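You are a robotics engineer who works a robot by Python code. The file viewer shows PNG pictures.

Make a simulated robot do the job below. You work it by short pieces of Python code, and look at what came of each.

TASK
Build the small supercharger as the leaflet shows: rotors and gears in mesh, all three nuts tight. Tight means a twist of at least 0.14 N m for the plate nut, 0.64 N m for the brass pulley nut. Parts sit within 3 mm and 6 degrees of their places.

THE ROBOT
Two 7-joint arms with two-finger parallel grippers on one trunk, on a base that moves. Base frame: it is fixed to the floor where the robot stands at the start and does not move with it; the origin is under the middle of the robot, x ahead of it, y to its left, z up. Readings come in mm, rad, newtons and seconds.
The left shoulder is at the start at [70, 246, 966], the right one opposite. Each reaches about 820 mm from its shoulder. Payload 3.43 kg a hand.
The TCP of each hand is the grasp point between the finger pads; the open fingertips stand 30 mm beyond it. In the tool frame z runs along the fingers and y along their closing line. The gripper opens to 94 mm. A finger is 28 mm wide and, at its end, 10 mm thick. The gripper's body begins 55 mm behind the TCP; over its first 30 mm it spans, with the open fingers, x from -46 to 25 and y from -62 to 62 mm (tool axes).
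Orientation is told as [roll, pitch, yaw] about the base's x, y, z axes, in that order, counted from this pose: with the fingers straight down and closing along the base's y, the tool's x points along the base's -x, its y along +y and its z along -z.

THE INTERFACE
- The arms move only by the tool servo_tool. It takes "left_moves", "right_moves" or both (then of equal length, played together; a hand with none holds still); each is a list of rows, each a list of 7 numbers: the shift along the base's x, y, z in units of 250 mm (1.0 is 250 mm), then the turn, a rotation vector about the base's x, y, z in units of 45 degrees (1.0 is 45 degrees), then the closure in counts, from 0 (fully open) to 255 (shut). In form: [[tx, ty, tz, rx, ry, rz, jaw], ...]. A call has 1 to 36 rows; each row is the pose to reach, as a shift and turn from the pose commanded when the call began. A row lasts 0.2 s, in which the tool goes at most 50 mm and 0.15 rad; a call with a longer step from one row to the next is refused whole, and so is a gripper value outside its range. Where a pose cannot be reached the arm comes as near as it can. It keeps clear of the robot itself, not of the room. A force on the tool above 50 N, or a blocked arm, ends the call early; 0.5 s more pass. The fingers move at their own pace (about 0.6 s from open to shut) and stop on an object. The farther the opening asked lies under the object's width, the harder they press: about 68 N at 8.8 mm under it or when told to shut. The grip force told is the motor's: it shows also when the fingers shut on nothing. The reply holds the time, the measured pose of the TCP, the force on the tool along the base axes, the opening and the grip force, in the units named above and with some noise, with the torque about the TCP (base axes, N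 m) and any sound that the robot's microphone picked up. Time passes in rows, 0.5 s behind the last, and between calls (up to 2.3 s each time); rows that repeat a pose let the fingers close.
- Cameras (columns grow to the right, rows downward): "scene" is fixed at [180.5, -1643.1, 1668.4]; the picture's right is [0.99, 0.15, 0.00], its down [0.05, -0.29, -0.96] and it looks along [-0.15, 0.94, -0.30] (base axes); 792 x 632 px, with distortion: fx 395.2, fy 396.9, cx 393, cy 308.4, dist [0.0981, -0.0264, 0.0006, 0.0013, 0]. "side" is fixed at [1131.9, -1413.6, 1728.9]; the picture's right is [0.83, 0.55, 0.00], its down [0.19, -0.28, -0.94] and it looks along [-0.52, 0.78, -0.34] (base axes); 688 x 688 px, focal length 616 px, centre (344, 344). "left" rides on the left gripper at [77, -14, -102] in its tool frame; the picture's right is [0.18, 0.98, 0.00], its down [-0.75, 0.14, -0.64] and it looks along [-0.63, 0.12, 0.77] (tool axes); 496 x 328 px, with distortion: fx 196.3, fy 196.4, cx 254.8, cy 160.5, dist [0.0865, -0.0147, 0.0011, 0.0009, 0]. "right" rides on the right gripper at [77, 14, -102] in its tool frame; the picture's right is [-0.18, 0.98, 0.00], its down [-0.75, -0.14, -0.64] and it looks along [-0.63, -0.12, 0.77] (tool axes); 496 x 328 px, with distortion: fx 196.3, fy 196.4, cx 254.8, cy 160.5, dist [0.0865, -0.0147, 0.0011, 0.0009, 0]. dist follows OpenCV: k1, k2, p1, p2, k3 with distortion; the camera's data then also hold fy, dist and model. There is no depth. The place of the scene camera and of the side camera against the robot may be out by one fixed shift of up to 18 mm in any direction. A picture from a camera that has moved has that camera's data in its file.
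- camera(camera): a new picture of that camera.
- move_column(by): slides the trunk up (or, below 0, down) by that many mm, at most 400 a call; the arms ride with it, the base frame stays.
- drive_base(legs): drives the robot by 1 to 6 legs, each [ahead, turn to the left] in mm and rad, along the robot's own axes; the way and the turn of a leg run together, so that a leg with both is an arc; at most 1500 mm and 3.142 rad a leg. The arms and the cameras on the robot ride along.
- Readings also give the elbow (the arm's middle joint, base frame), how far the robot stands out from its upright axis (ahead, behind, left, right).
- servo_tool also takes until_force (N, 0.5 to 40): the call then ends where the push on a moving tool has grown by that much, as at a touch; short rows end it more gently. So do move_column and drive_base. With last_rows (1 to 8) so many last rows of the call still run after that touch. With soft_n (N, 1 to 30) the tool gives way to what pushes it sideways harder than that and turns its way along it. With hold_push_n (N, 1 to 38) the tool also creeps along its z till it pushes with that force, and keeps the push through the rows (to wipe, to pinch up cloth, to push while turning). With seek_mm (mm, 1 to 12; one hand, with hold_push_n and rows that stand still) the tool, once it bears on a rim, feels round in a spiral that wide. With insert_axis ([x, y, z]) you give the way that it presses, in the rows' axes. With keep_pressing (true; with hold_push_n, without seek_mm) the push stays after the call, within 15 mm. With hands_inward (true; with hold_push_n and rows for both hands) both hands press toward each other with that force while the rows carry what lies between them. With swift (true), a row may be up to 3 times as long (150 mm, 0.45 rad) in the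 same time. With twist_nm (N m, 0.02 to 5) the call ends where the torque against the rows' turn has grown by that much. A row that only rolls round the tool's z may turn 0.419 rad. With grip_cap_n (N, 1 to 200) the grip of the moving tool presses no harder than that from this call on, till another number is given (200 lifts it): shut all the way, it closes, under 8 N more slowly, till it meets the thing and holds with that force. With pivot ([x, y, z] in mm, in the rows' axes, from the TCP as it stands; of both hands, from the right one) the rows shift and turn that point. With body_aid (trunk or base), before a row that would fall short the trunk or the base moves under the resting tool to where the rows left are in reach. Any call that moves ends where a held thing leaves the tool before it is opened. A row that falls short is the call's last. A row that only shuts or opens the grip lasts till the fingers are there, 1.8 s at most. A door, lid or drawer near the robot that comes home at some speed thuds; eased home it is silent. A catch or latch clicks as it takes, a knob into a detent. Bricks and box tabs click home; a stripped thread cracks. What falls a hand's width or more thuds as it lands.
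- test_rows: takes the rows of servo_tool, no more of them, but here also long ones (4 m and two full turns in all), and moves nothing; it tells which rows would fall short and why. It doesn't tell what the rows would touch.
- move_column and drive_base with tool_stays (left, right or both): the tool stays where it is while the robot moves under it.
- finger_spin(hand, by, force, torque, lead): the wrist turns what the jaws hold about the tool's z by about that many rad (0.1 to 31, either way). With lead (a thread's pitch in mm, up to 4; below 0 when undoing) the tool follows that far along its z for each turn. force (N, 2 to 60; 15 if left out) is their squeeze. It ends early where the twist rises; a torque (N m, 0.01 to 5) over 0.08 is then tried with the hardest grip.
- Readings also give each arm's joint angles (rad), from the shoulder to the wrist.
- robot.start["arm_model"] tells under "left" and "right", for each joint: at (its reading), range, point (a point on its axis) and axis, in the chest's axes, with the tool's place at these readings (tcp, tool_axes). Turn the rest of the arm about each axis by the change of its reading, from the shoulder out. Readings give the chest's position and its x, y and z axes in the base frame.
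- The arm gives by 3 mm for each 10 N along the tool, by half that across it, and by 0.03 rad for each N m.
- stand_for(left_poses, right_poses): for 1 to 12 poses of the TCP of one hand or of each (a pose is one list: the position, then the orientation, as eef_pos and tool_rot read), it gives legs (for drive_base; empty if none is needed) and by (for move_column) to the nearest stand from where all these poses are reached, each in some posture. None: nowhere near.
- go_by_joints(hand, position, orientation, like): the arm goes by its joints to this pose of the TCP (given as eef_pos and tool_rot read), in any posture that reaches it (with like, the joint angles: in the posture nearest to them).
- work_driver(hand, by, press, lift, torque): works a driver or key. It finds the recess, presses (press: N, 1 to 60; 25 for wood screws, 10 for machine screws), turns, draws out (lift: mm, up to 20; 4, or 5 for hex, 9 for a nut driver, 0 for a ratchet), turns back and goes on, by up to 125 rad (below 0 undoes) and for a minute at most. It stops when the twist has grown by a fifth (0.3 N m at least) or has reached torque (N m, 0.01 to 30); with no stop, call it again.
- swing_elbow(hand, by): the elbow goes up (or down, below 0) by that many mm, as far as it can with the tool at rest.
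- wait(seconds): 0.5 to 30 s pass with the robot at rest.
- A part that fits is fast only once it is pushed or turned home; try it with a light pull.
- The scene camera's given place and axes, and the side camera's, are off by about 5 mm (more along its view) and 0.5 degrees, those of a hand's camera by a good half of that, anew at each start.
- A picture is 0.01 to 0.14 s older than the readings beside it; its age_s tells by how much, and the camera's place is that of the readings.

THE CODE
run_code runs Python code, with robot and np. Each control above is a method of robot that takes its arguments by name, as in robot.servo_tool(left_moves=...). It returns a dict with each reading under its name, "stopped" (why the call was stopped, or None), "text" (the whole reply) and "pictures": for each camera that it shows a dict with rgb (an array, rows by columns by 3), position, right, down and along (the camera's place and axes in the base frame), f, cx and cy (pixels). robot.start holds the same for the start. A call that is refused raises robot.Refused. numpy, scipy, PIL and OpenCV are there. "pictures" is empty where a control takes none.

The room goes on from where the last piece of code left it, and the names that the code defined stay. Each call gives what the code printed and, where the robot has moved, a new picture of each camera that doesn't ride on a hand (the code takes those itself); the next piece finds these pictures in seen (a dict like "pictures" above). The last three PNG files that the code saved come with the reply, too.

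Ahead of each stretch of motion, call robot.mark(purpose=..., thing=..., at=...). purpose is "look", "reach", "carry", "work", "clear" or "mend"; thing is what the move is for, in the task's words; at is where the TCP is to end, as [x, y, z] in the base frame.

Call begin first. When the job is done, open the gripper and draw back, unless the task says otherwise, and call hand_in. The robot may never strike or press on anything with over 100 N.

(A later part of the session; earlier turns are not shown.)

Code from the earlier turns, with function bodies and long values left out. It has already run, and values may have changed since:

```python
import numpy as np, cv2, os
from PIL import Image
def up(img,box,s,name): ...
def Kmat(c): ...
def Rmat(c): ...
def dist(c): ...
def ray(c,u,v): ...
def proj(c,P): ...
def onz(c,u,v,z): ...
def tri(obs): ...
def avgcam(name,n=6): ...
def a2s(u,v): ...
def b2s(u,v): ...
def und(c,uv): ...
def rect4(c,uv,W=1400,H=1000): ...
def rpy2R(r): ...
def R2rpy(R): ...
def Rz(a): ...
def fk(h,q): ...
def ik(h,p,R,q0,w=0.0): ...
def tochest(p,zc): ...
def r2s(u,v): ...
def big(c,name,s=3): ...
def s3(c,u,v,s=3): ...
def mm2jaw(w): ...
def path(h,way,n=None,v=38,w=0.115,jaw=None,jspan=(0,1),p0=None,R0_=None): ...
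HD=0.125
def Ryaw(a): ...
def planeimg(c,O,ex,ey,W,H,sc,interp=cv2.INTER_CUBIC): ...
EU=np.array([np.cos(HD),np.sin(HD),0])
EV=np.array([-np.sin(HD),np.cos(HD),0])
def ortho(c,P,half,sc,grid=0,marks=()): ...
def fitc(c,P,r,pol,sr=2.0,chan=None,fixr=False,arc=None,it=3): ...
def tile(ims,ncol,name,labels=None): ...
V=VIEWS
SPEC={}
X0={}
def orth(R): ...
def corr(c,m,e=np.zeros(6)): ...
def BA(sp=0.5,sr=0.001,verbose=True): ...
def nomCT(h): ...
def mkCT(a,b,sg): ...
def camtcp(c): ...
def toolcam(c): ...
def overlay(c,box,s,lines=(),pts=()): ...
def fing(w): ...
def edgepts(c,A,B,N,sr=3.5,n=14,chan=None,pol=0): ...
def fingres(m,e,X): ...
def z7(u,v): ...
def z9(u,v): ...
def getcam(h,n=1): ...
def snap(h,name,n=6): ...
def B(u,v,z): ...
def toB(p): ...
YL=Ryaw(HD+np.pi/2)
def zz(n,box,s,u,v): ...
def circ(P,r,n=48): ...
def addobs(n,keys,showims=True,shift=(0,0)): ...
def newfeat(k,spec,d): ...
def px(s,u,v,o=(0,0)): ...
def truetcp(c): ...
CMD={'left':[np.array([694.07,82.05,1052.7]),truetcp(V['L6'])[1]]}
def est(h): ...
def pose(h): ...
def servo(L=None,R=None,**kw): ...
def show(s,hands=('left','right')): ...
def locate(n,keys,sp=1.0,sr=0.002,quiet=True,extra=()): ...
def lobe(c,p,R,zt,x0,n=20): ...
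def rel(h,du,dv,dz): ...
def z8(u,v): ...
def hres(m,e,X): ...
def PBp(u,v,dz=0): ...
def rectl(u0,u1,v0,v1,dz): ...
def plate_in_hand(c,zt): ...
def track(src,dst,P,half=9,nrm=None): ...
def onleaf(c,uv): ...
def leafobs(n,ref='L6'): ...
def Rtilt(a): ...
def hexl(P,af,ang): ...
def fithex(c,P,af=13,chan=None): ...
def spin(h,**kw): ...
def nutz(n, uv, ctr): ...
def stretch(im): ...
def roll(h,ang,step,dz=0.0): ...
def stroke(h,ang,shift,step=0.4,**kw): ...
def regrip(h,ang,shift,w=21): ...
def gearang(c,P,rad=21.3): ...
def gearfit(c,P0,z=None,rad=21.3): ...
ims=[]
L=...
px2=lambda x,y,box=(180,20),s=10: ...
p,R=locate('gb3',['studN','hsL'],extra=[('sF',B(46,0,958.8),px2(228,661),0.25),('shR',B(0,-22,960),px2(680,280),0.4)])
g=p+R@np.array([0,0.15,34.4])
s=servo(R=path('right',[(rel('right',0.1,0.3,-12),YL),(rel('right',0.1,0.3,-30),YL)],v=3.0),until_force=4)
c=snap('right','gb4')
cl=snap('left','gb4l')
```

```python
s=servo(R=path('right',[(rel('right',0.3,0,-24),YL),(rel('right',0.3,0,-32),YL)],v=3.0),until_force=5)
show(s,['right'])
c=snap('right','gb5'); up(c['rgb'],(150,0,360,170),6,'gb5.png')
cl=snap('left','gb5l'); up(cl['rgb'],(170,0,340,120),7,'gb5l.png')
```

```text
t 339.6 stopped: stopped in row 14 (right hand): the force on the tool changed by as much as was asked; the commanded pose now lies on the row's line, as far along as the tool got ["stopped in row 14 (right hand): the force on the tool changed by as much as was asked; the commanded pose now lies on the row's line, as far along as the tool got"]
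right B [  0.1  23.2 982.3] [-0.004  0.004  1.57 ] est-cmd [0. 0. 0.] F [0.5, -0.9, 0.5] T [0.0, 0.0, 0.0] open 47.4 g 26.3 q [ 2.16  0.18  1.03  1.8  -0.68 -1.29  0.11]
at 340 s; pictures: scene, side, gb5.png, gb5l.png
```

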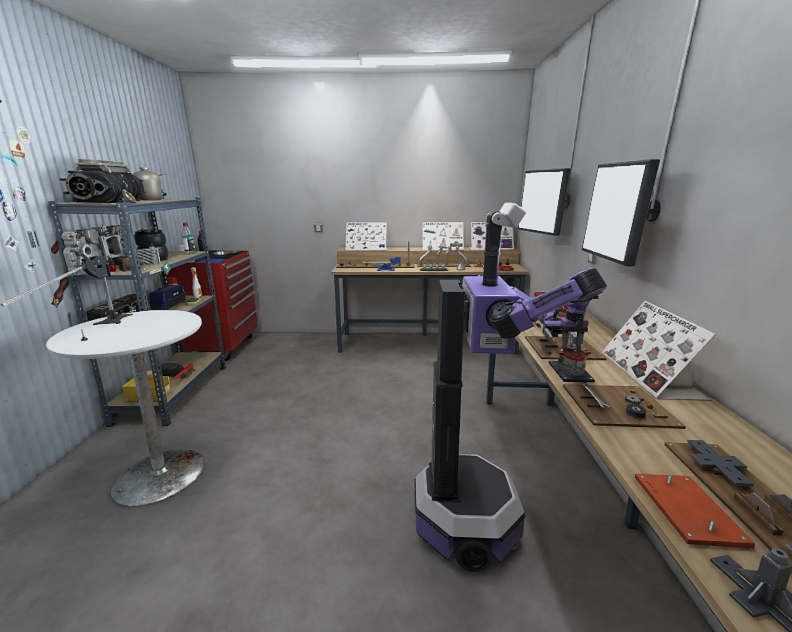

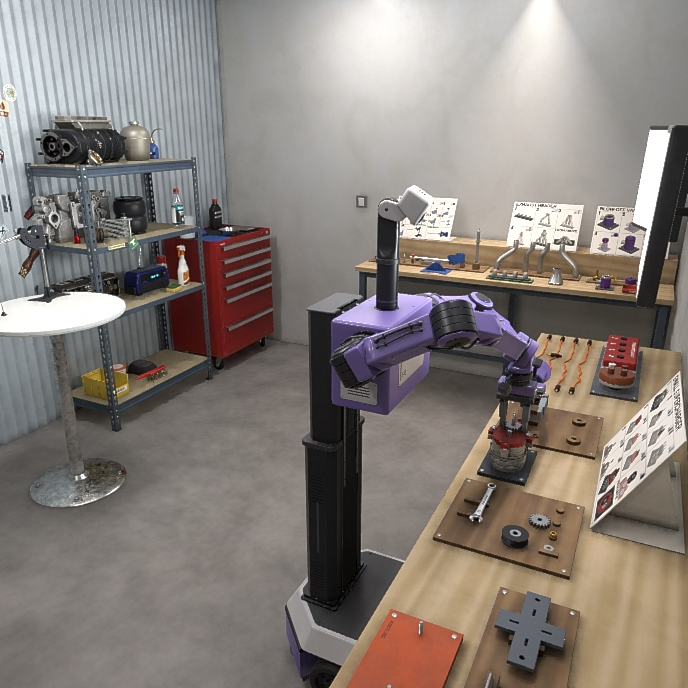

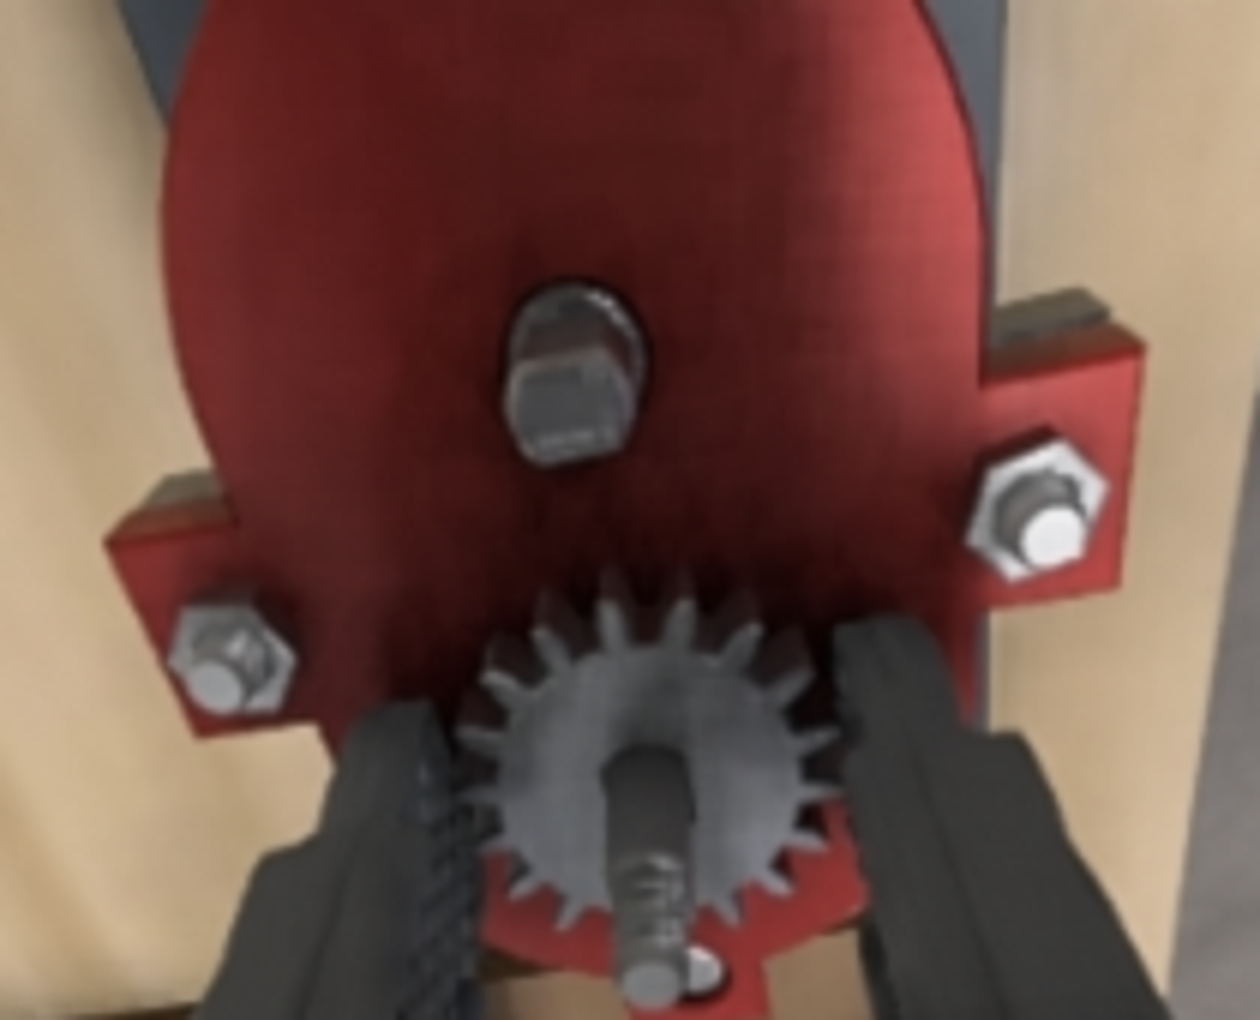

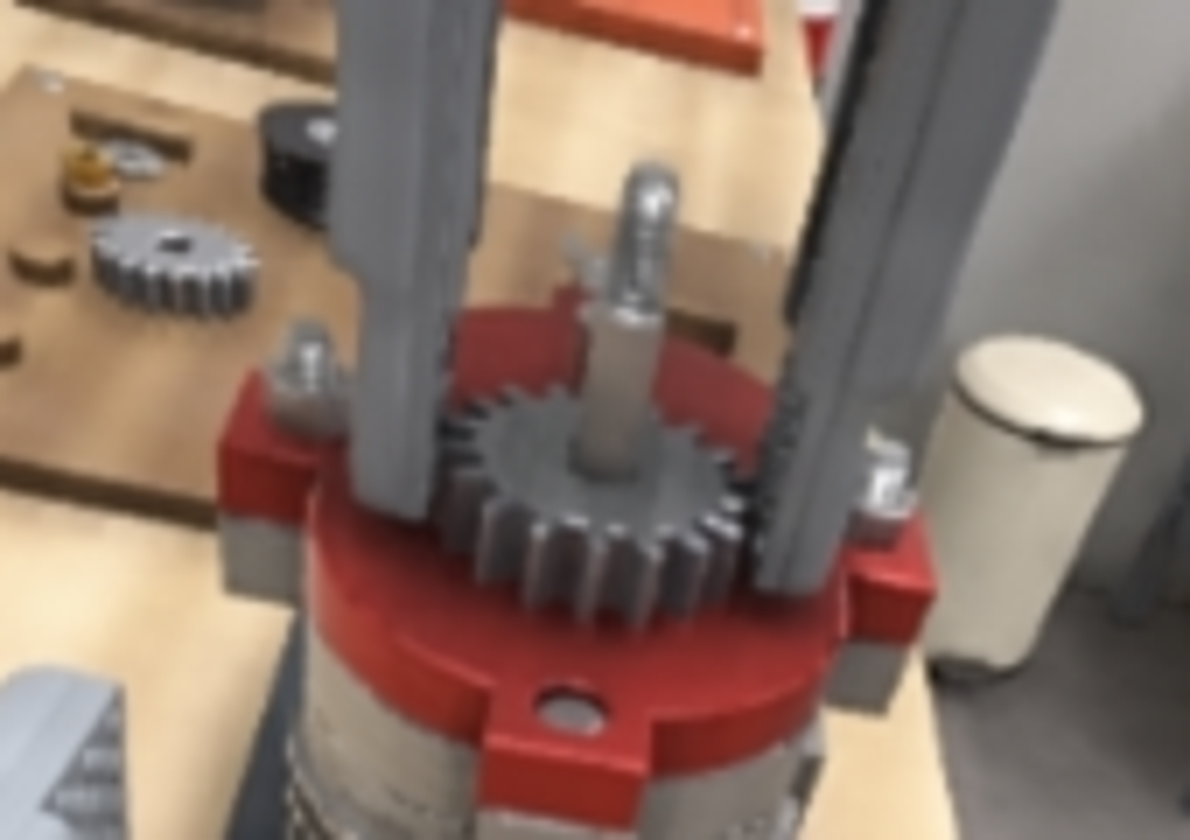

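```python
c=V['gb5']
p,R=locate('gb5',['studN'],extra=[('sF',B(46,0,958.8),px2(215,685,(150,0),6),0.25),('top',B(0,22,994),px2(650,983,(150,0),6),0.6)])
def dd(P,ang,a=6,b=4.5):
    th=np.linspace(0,2*np.pi,73); x=a*np.cos(th); y=np.clip(a*np.sin(th),-b,b)
    e1=EU*np.cos(ang)+EV*np.sin(ang); e2=-EU*np.sin(ang)+EV*np.cos(ang)
    return P+np.outer(x,e1)+np.outer(y,e2)
ims=[]
for n in ['gb4','gb5']:
    im=ortho(V[n],B(0,-22,960),12,36,grid=2); ims.append(im)
tile(ims,2,'o.png')
Image.fromarray(overlay(c,(215,35,275,90),18,[dd(B(0,-22,960),np.radians(1.5)),circ(B(0,-22,945.5),7.3)])).save('ov.png')
print(gearang(c,p+R@np.array([0,0.15,22.4])))
```

```text
gb5 TCP B [  0.03  22.02 981.54] [-0.0054  0.0037  1.5728] vs cmd [-0.05 -1.23 -0.77] [('studN', 3.0, [0.0, -0.0]), ('sF', 0.0, [-0.0, 0.2]), ('top', 0.0, [0.0, -0.7])]
-9.825455989461478
at 340 s; pictures: o.png, ov.png
```

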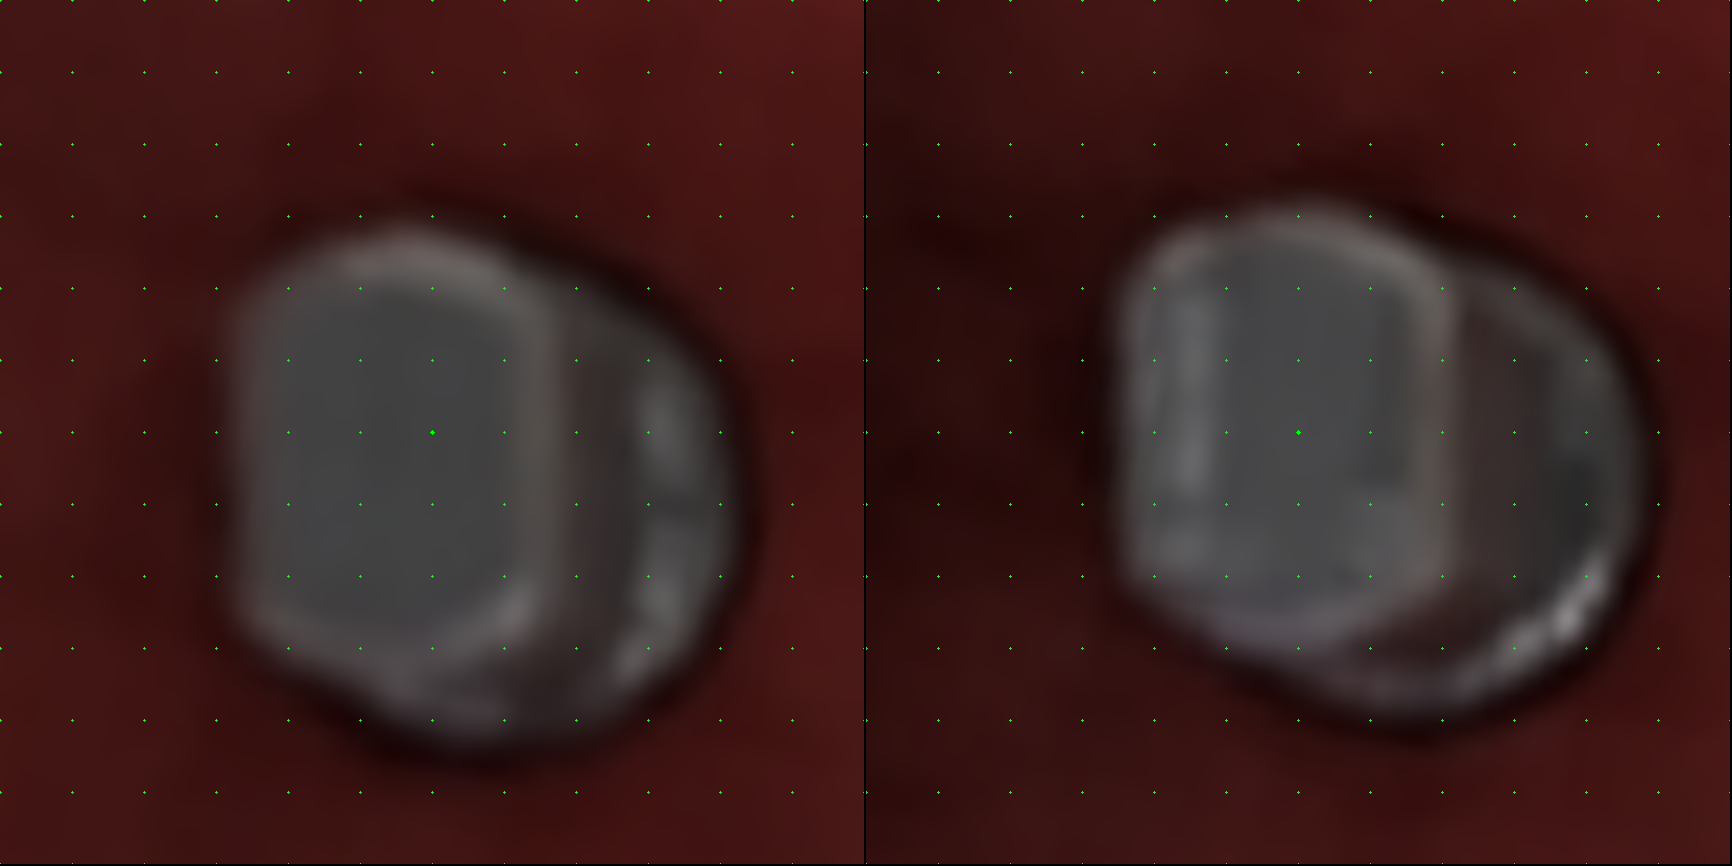

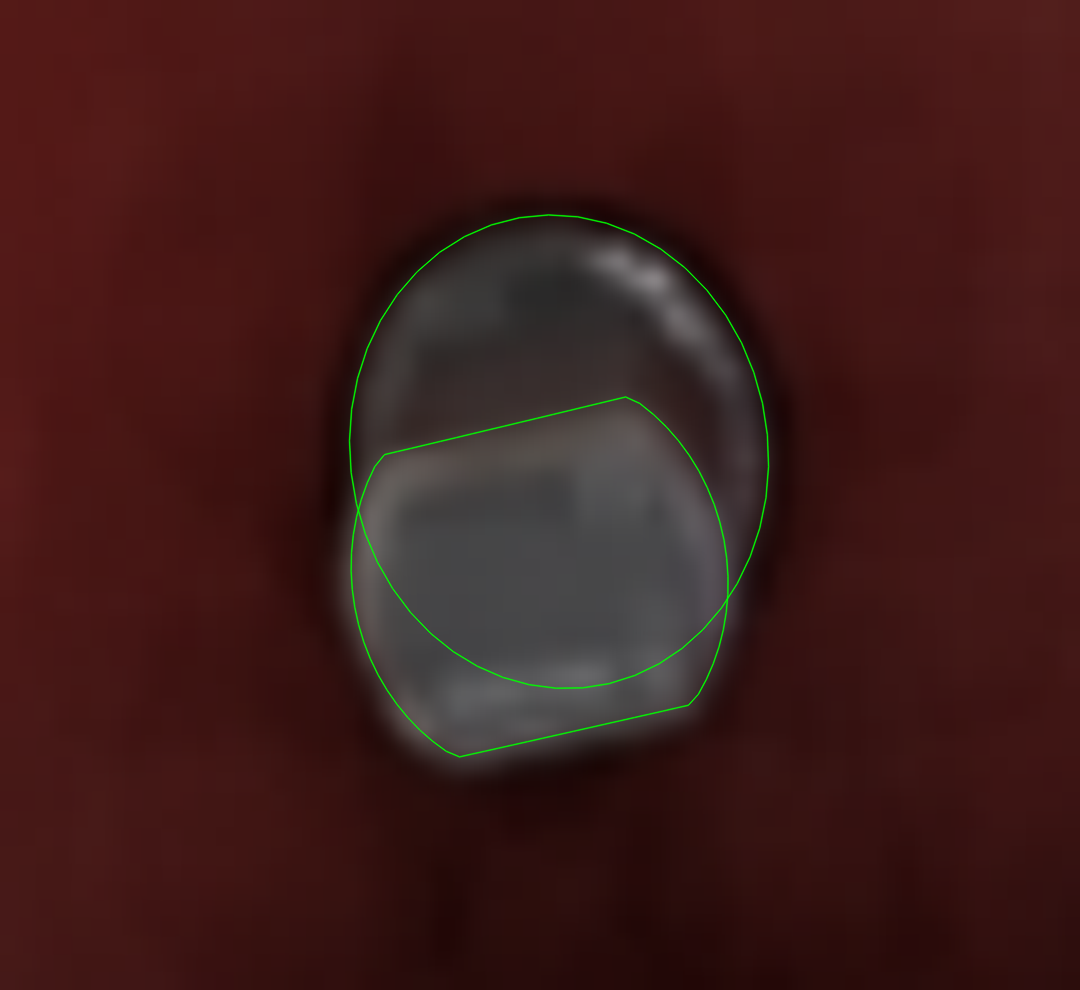

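```python
CMD['right']=[(CMD['right'][0]+p)/2,CMD['right'][1]]
GA=B(123.3,-247.1,871.6)
robot.mark(purpose='clear',thing='gear',at=[float(x) for x in B(0,22,1030)])
jo=mm2jaw(57)
s=servo(R=[[0.,0,0,0,0,0,jo]]+path('right',[(rel('right',0,0,30),YL)],v=12,jaw=jo,jspan=(-1,0)))
show(s,['right'])
robot.mark(purpose='reach',thing='gear',at=[float(x) for x in B(123.3,-247.1,894)])
YGA=Ryaw(HD+np.radians(2.7))
s=servo(R=path('right',[(B(2,10,1036),YL),(B(55,-110,1025),Ryaw(HD+0.85)),(B(116,-235,965),Ryaw(HD+0.12)),(B(123.3,-247.1,925),YGA)],v=30,jaw=mm2jaw(60),jspan=(0.3,0.6)))
show(s,['right'])
c=snap('right','ga1'); big(c,'ga1.png',3)
cl=snap('left','ga1l'); up(cl['rgb'],(170,0,340,120),7,'ga1l.png')
```

```text
t 341.4 stopped: None []
right B [   0.1   20.7 1012.1] [ 0.002 -0.004  1.57 ] est-cmd [ 0.  -1.9  0.2] F [0.0, 0.4, 0.1] T [0.03, 0.04, -0.03] open 57.2 g 0.0 q [ 2.21  0.2   1.05  1.79 -0.6  -1.34  0.1 ]
t 345.7 stopped: None []
right B [ 123.5 -247.4  924.2] [ 0.002 -0.     0.05 ] est-cmd [ 0.2 -0.3 -0.8] F [-0.7, 0.5, -0.2] T [-0.05, 0.03, 0.03] open 60.5 g 0.1 q [ 2.22  0.52  0.48  1.61 -0.61 -1.1   0.78]
at 346 s; pictures: scene, side, ga1.png, ga1l.png
```

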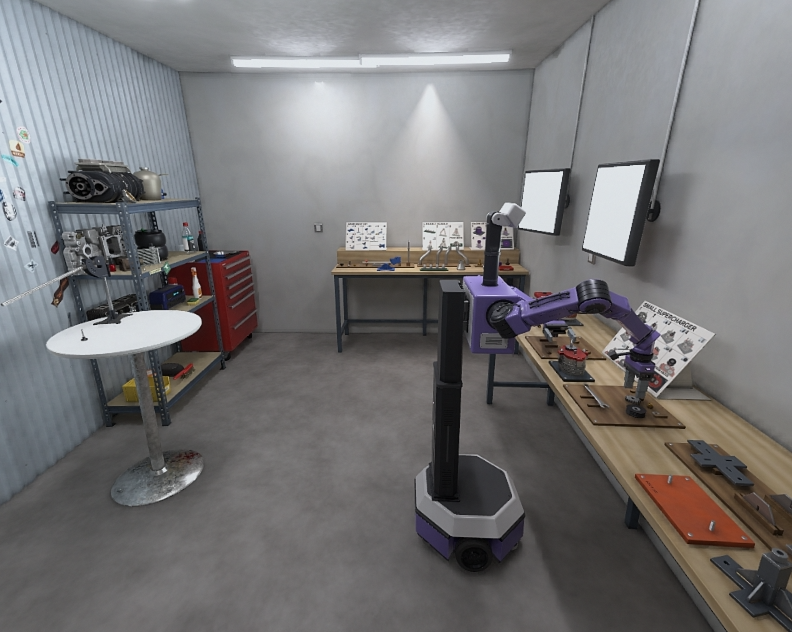

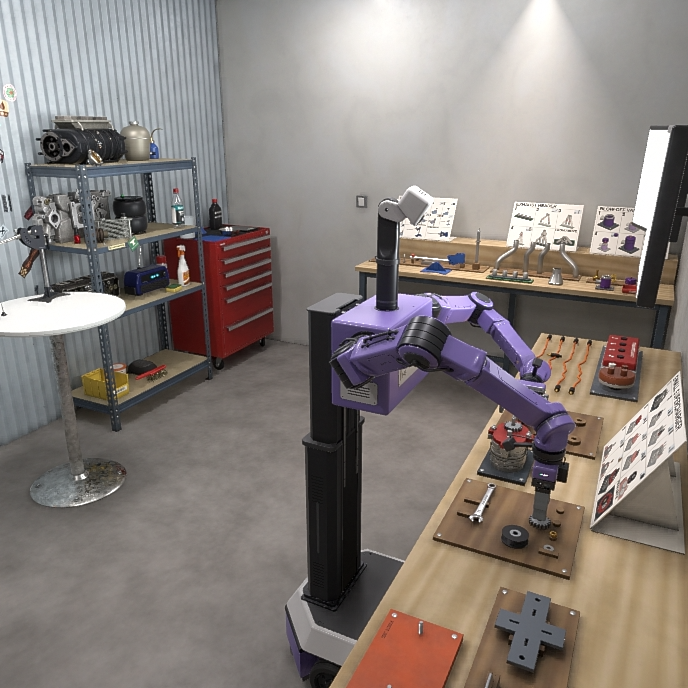

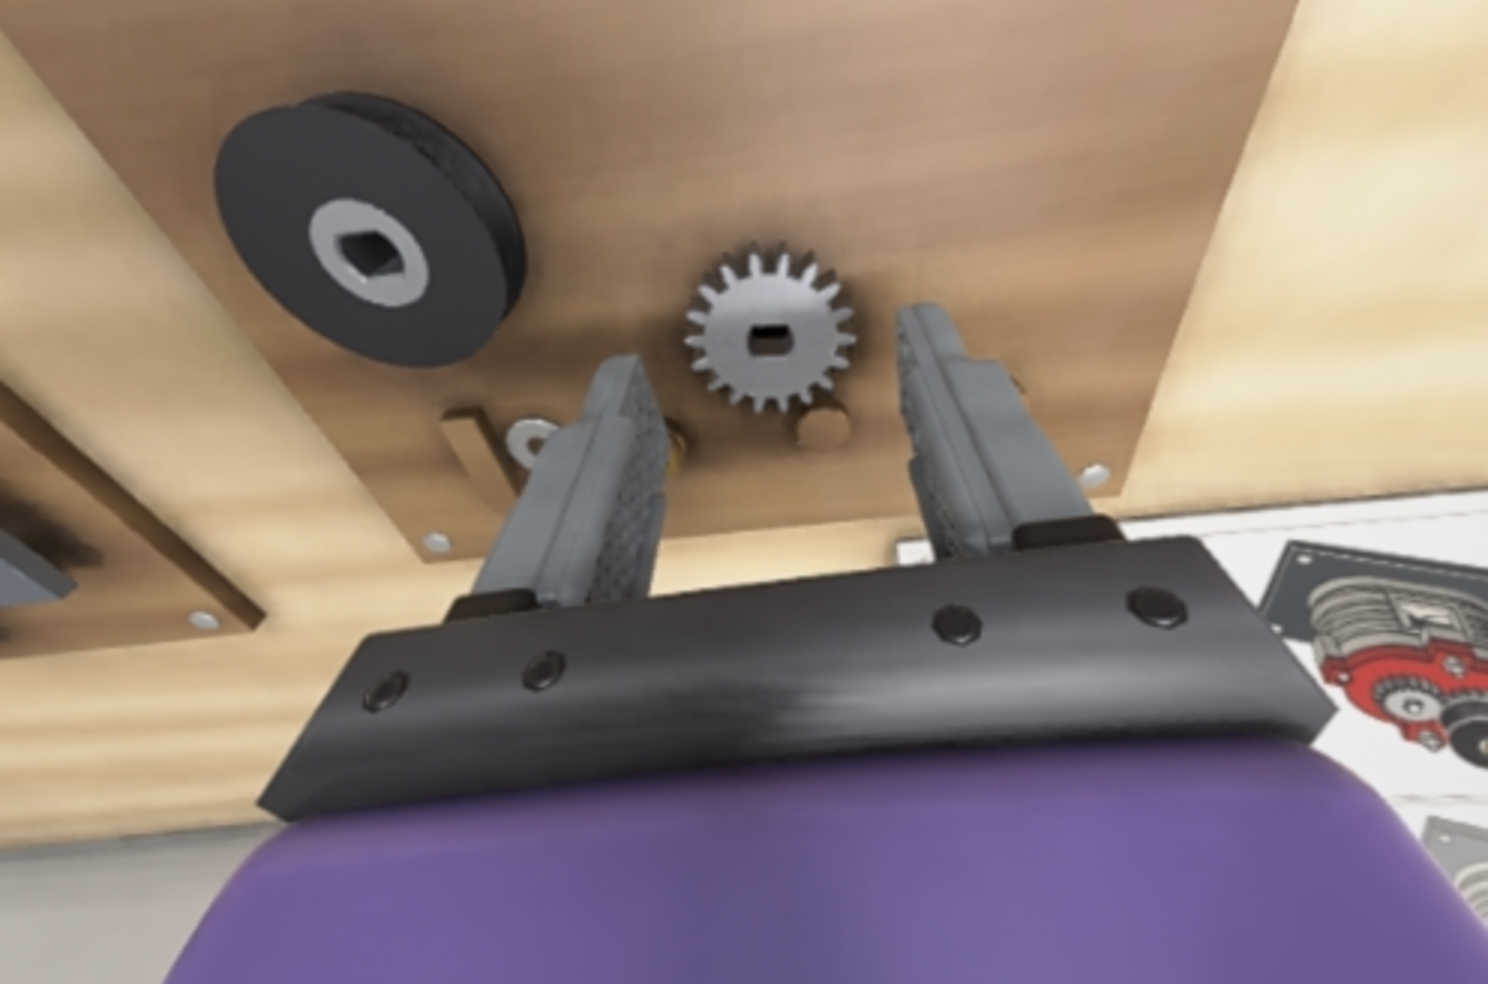

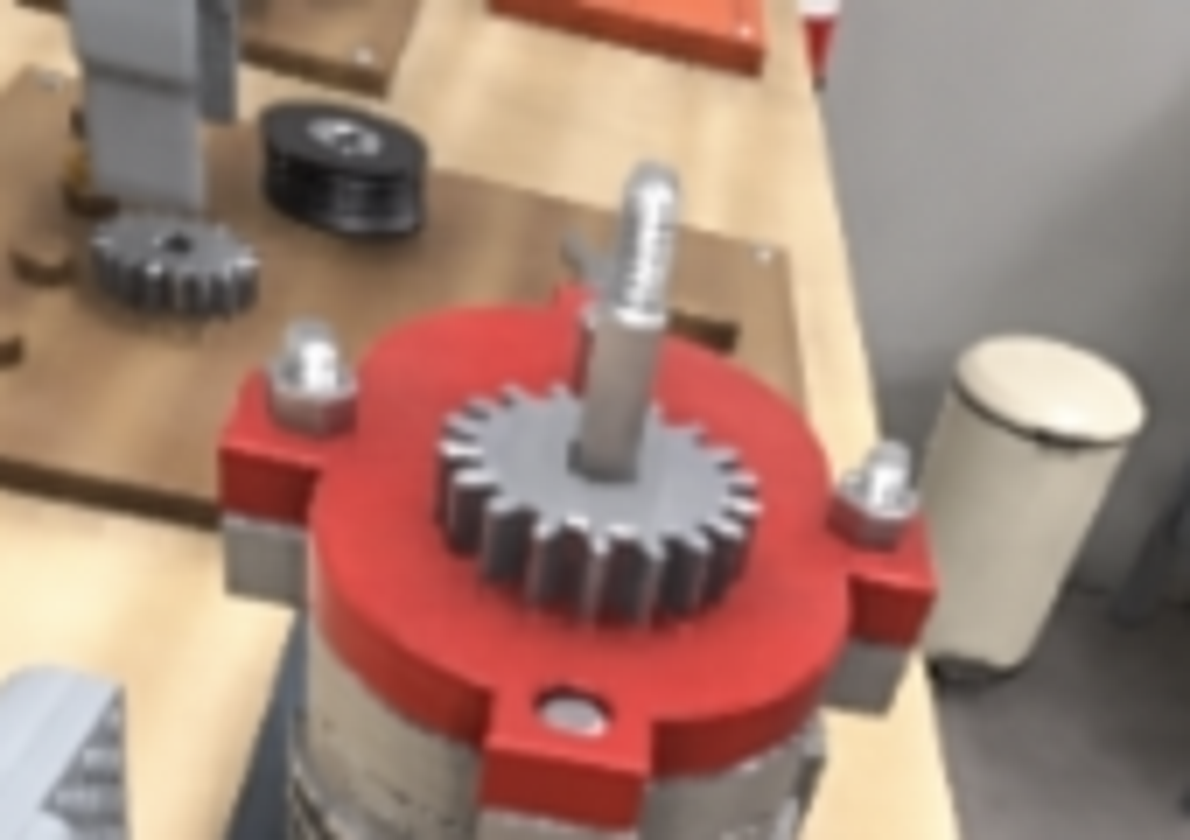

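```python
p,R=locate('ga1',['pulley','tR_fR','tR_fL'])
c=V['ga1']
q,r2,res=fitc(c,GA,6,-1); P,a,A=gearfit(c,q)
print('hole',toB(q),r2,'teeth',toB(P),a,A,'tcp',toB(p))
PU=X0['pulley']; q2,r3,res=fitc(c,PU,28.5,-1); print('pulley rim',toB(q2),r3,res)
tile([ortho(c,q,32,14,marks=[(q,24),(q,18.5),(q,6.75),(q,5)]),ortho(c,PU,32,14,marks=[(PU,28.5),(PU,12),(PU,6.75),(PU,5)])],2,'o.png')
```

```text
ga1 TCP B [ 122.59 -246.65  923.27] [0.0015 0.0002 0.0503] vs cmd [-0.71  0.45 -1.73] [('pulley', 11.9, [0.0, -0.0]), ('tR_fR', 4.9, [-0.3, 0.1]), ('tR_fL', 4.9, [0.0, -0.2])]
hole [ 123.03506167 -247.46685759  871.6       ] 6.416948681073046 teeth [ 122.48983517 -247.39286519  871.6       ] 3.0929582391319306 84.26739923614686 tcp [ 122.59473418 -246.64989957  923.26933039]
pulley rim [  85.41234275 -335.84183667  881.41876959] 28.80541520665614 0.08709545526866158
at 346 s; pictures: o.png
```

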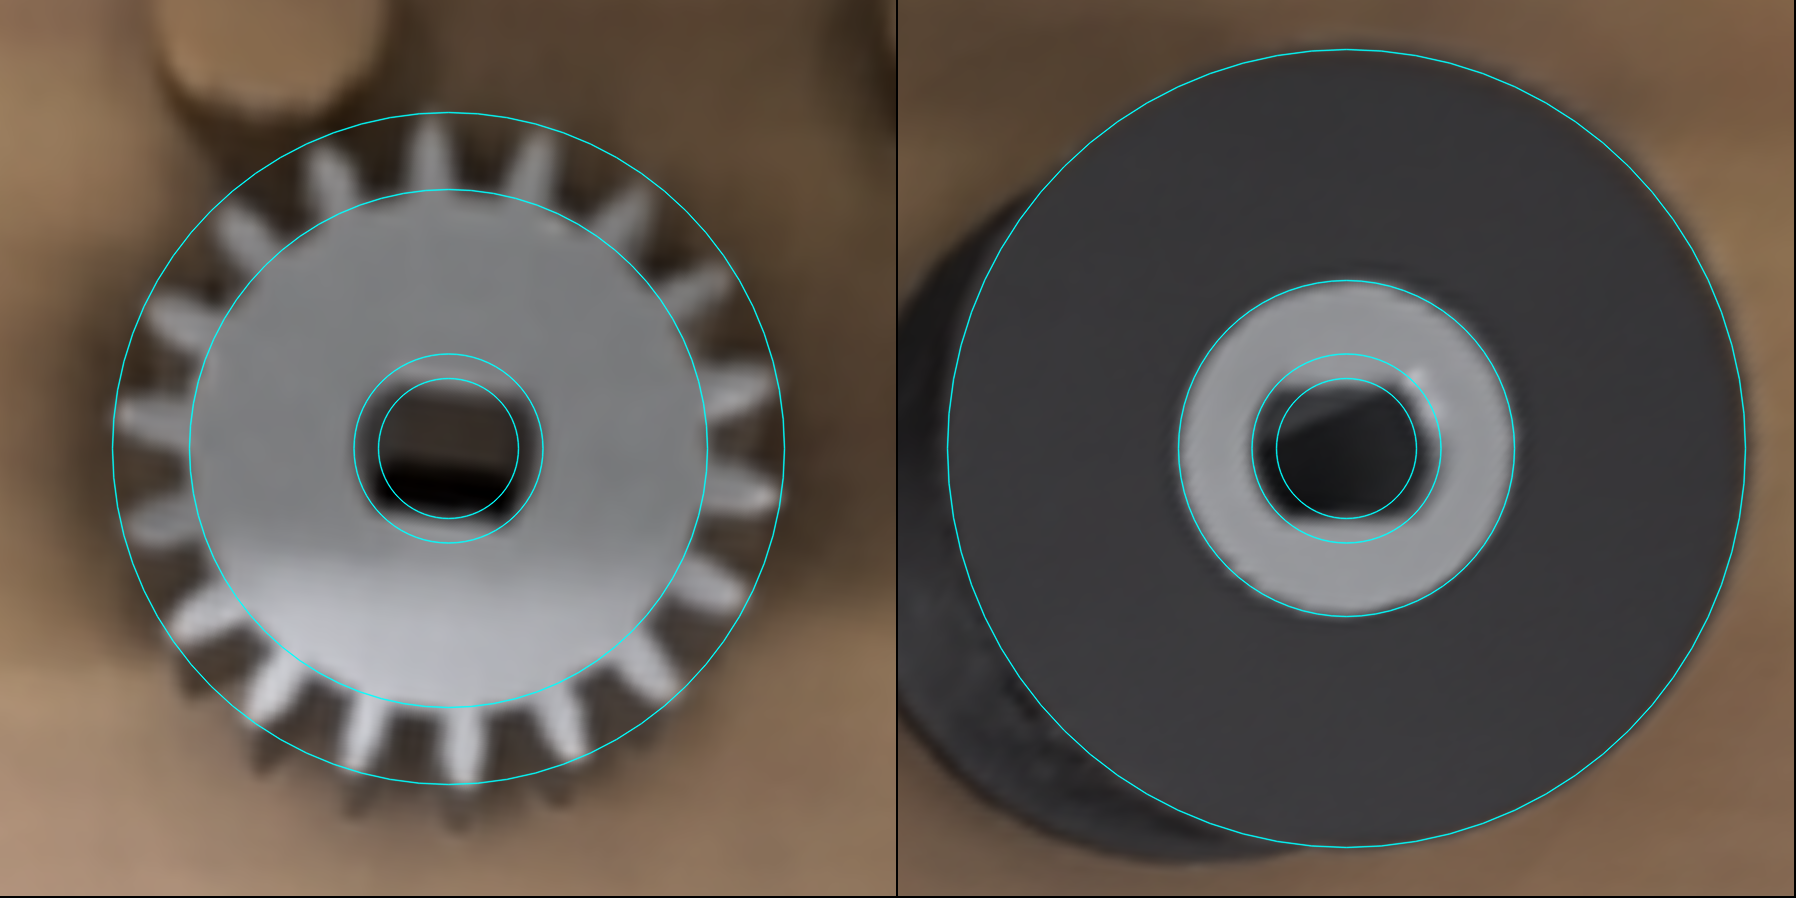

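```python
s=servo(R=path('right',[(rel('right',0.2,-0.6,-29.8),None)],v=5),until_force=4)
show(s,['right'])
if not s['stopped']:
    s=servo(R=[[0.,0,0,0,0,0,255.]],grip_cap_n=30); show(s,['right'])
c=snap('right','ga2')
p,R=locate('ga2',['tR_fR','tR_fL'])
P0=p+R@np.array([0,0,22.4])
q,r2,res=fitc(c,P0,6,-1); print('hole in tool',R.T@(q-p),r2,'tooth',gearang(c,q),'yaw',np.degrees(R2rpy(R)[2]-HD))
Image.fromarray(ortho(c,P0,32,14,marks=[(P0,24),(P0,18.5),(P0,6.75),(P0,5)])).save('o.png')
```

```text
t 347.8 stopped: None []
right B [ 122.1 -248.9  895.5] [0.004 0.    0.041] est-cmd [-1.4 -1.2  0.3] F [0.1, -1.0, -1.6] T [-0.01, 0.02, 0.01] open 60.5 g 0.0 q [ 2.15  0.51  0.46  1.59 -0.64 -1.02  0.77]
t 348.8 stopped: None []
right B [ 122.4 -248.9  895.9] [0.004 0.    0.041] est-cmd [-1.1 -1.2  0.7] F [0.2, -1.2, 0.3] T [0.02, 0.02, 0.0] open 47.1 g 26.6 q [ 2.15  0.51  0.46  1.59 -0.64 -1.02  0.77]
ga2 TCP B [ 122.33 -249.18  894.67] [ 0.0039 -0.0001  0.042 ] vs cmd [-1.17 -1.48 -0.53] [('tR_fR', 4.9, [0.1, -0.1]), ('tR_fL', 4.4, [-0.1, 0.0])]
hole in tool [-0.23764691  0.18950104 22.40076853] 6.389860451477218 tooth 3.1914886828295934 yaw 2.403741138796594
at 349 s; pictures: scene, side, o.png
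```

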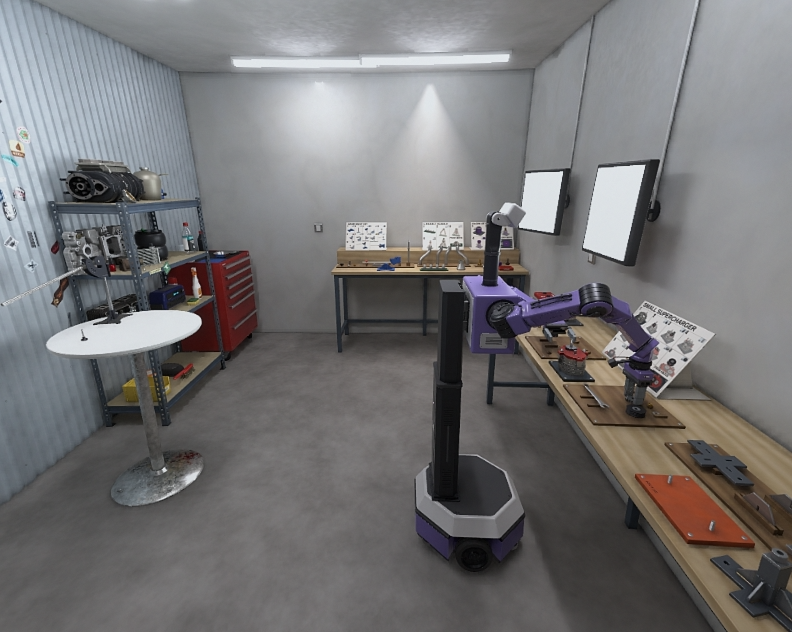

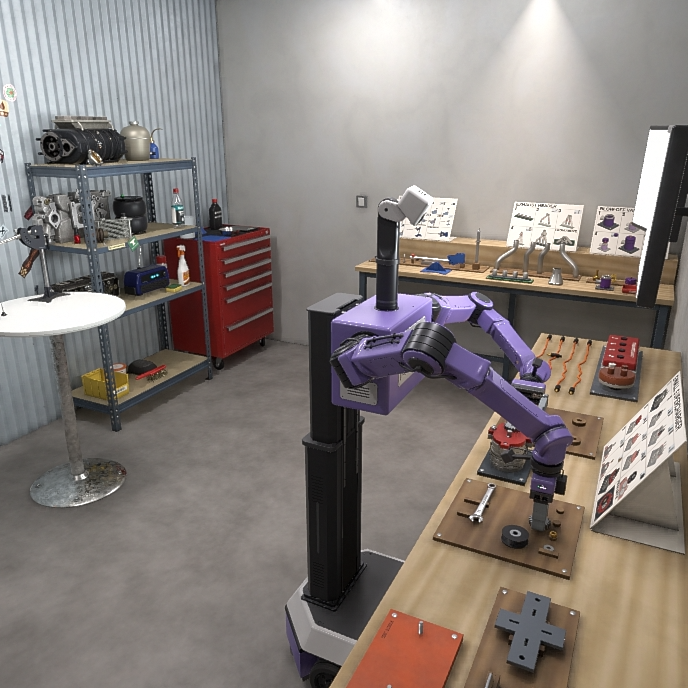

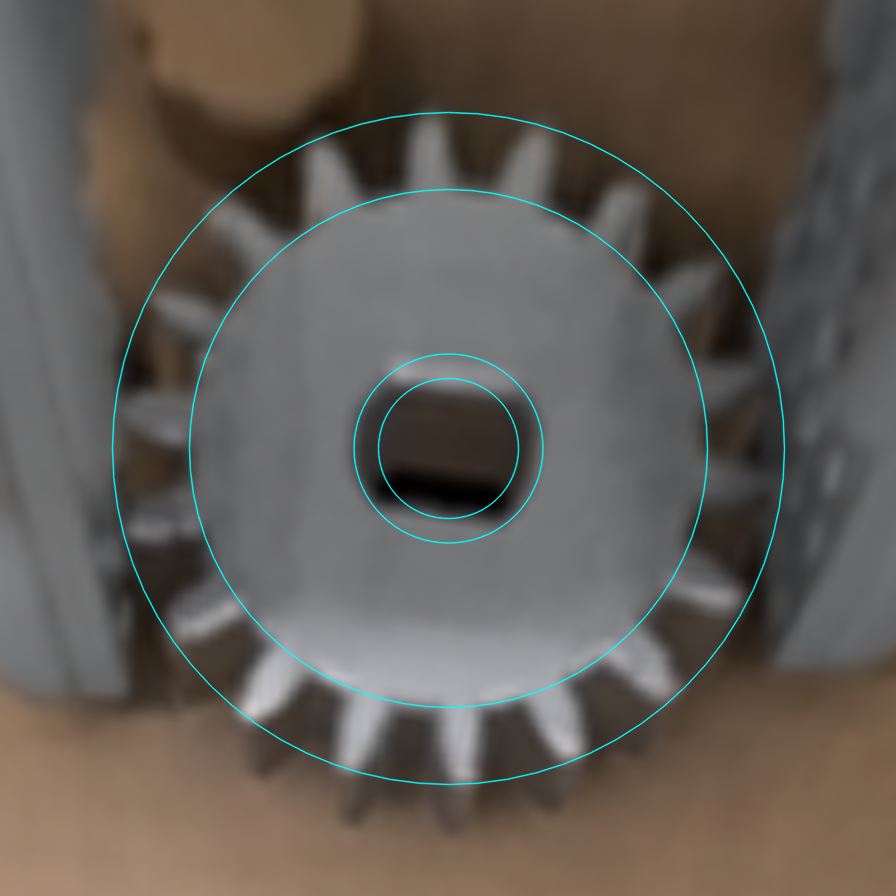

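```python
GT=np.array([-0.55,0.15,35.1])
YGR=Ryaw(HD+np.radians(100))
tg=B(0.1,-21.8,969)-YGR@GT
robot.mark(purpose='carry',thing='gear',at=[float(x) for x in np.r_[tg[:2],982]])
s=servo(R=path('right',[(rel('right',0,0,42),None),(B(88,-185,1000),Ryaw(HD+0.6)),(B(12,-55,1020),Ryaw(HD+1.66)),(np.r_[tg[:2],1006],YGR)],v=30))
show(s,['right'])
c=snap('right','ga3'); up(c['rgb'],(150,0,360,190),6,'ga3.png')
cl=snap('left','ga3l'); up(cl['rgb'],(170,0,340,120),7,'ga3l.png')
```

```text
t 353.5 stopped: None []
right B [  -1.3  -24.5 1006.7] [ 0.001 -0.007  1.745] est-cmd [-1.6 -2.1  0.7] F [0.3, -0.3, -1.7] T [-0.03, -0.01, 0.02] open 47.1 g 26.1 q [ 2.22  0.35  1.03  1.91 -0.67 -1.35 -0.09]
at 354 s; pictures: scene, side, ga3.png, ga3l.png
```

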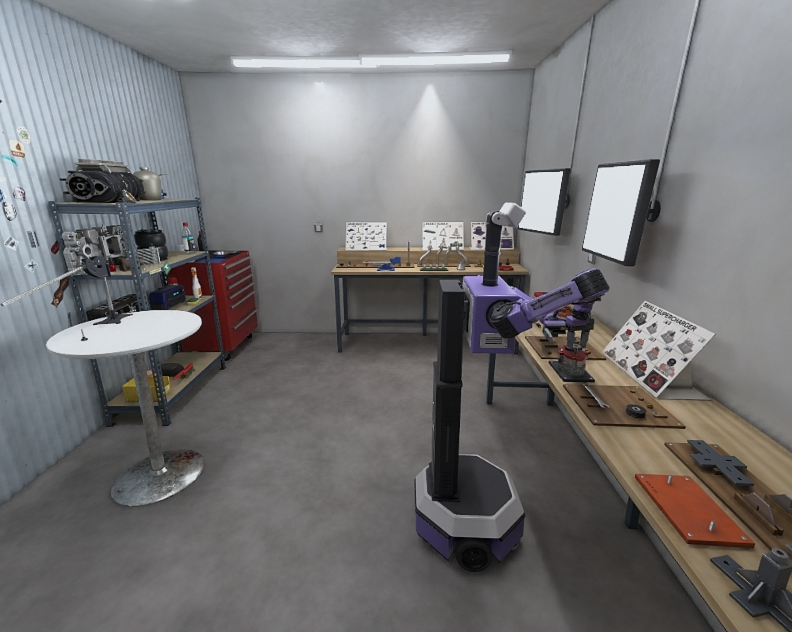

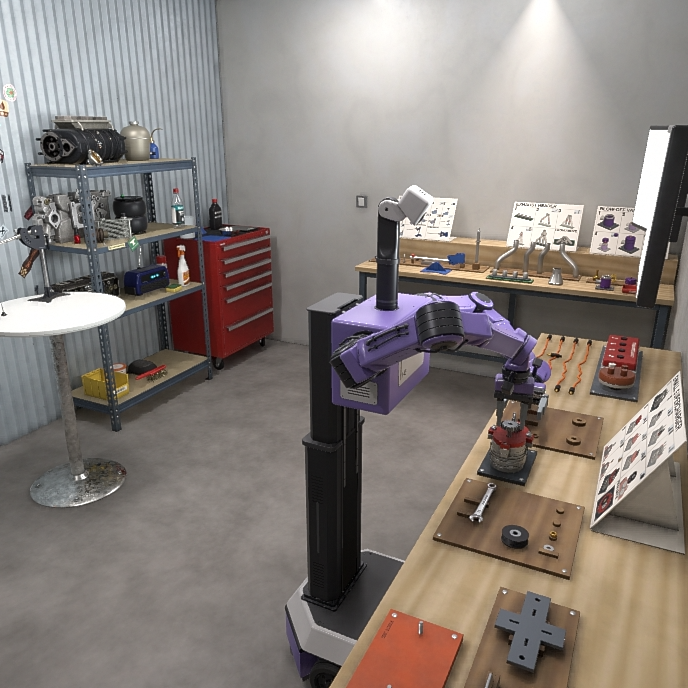

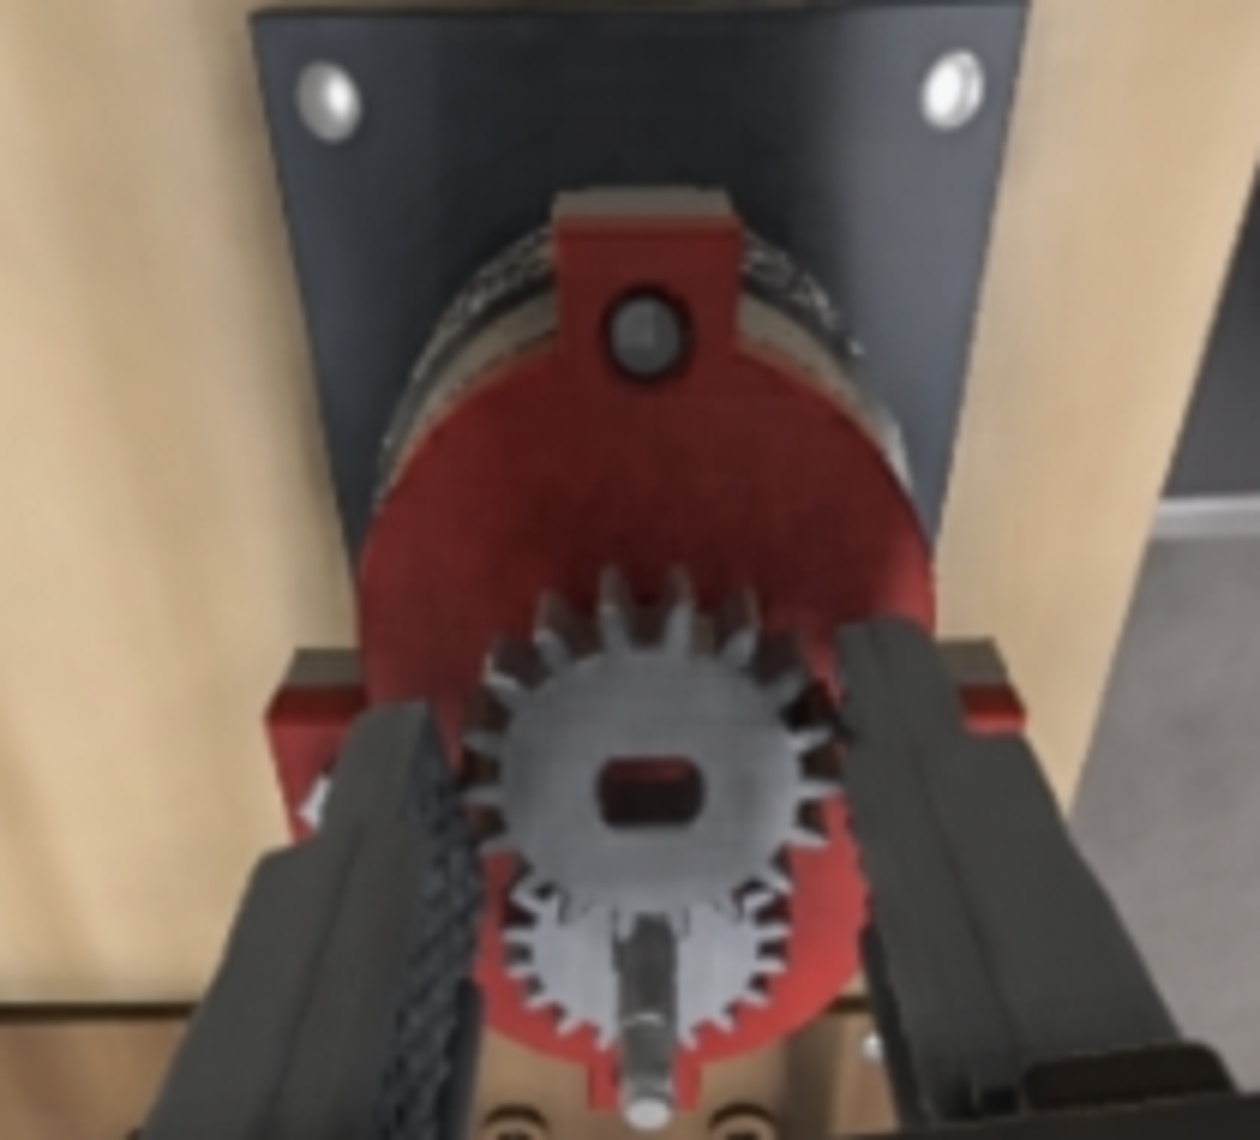

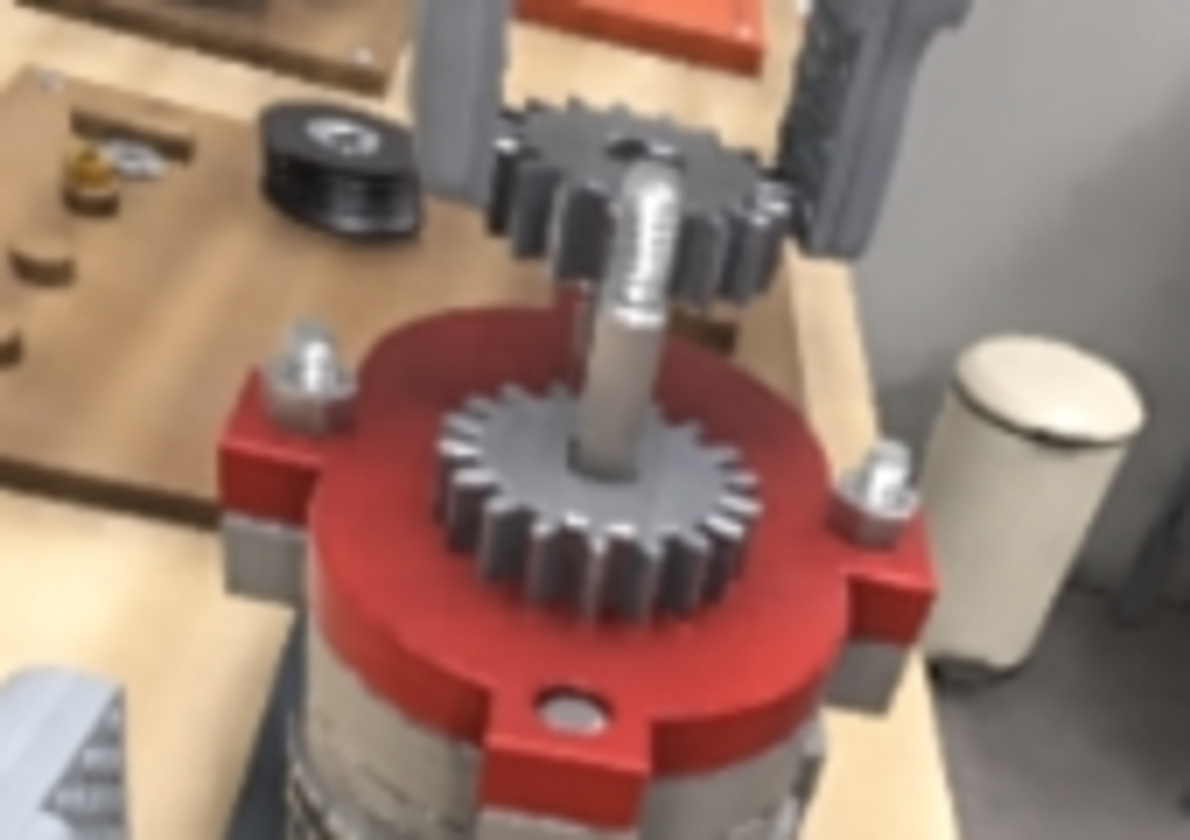

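```python
c=V['ga3']
p,R=locate('ga3',['dwR','b_nR','b_fR'],extra=[('top',B(0,22,994),px2(648,1112,(150,0),6),0.6)])
g=p+R@GT; print('gear bottom',toB(g))
P0=p+R@np.array([GT[0],GT[1],23.1]); print('held tooth',gearang(c,P0))
tile([ortho(c,P0,32,14,marks=[(P0,24),(P0,18.5),(P0,6.75),(P0,5)]),ortho(c,B(0,22,959),32,14,marks=[(B(0,22,959),24),(B(0,22,959),18.5)])],2,'o.png')
```

```text
ga3 TCP B [   0.4   -24.1  1006.75] [ 0.0023 -0.0055  1.744 ] vs cmd [ 0.06 -1.79  0.75] [('dwR', 5.2, [-0.2, 0.1]), ('b_nR', 4.6, [0.4, 0.0]), ('b_fR', 4.8, [0.4, -0.4]), ('top', 0.0, [0.7, -0.3])]
gear bottom [  0.0458723  -23.41131715 971.65400515]
held tooth 0.3187816952052475
at 354 s; pictures: o.png
```

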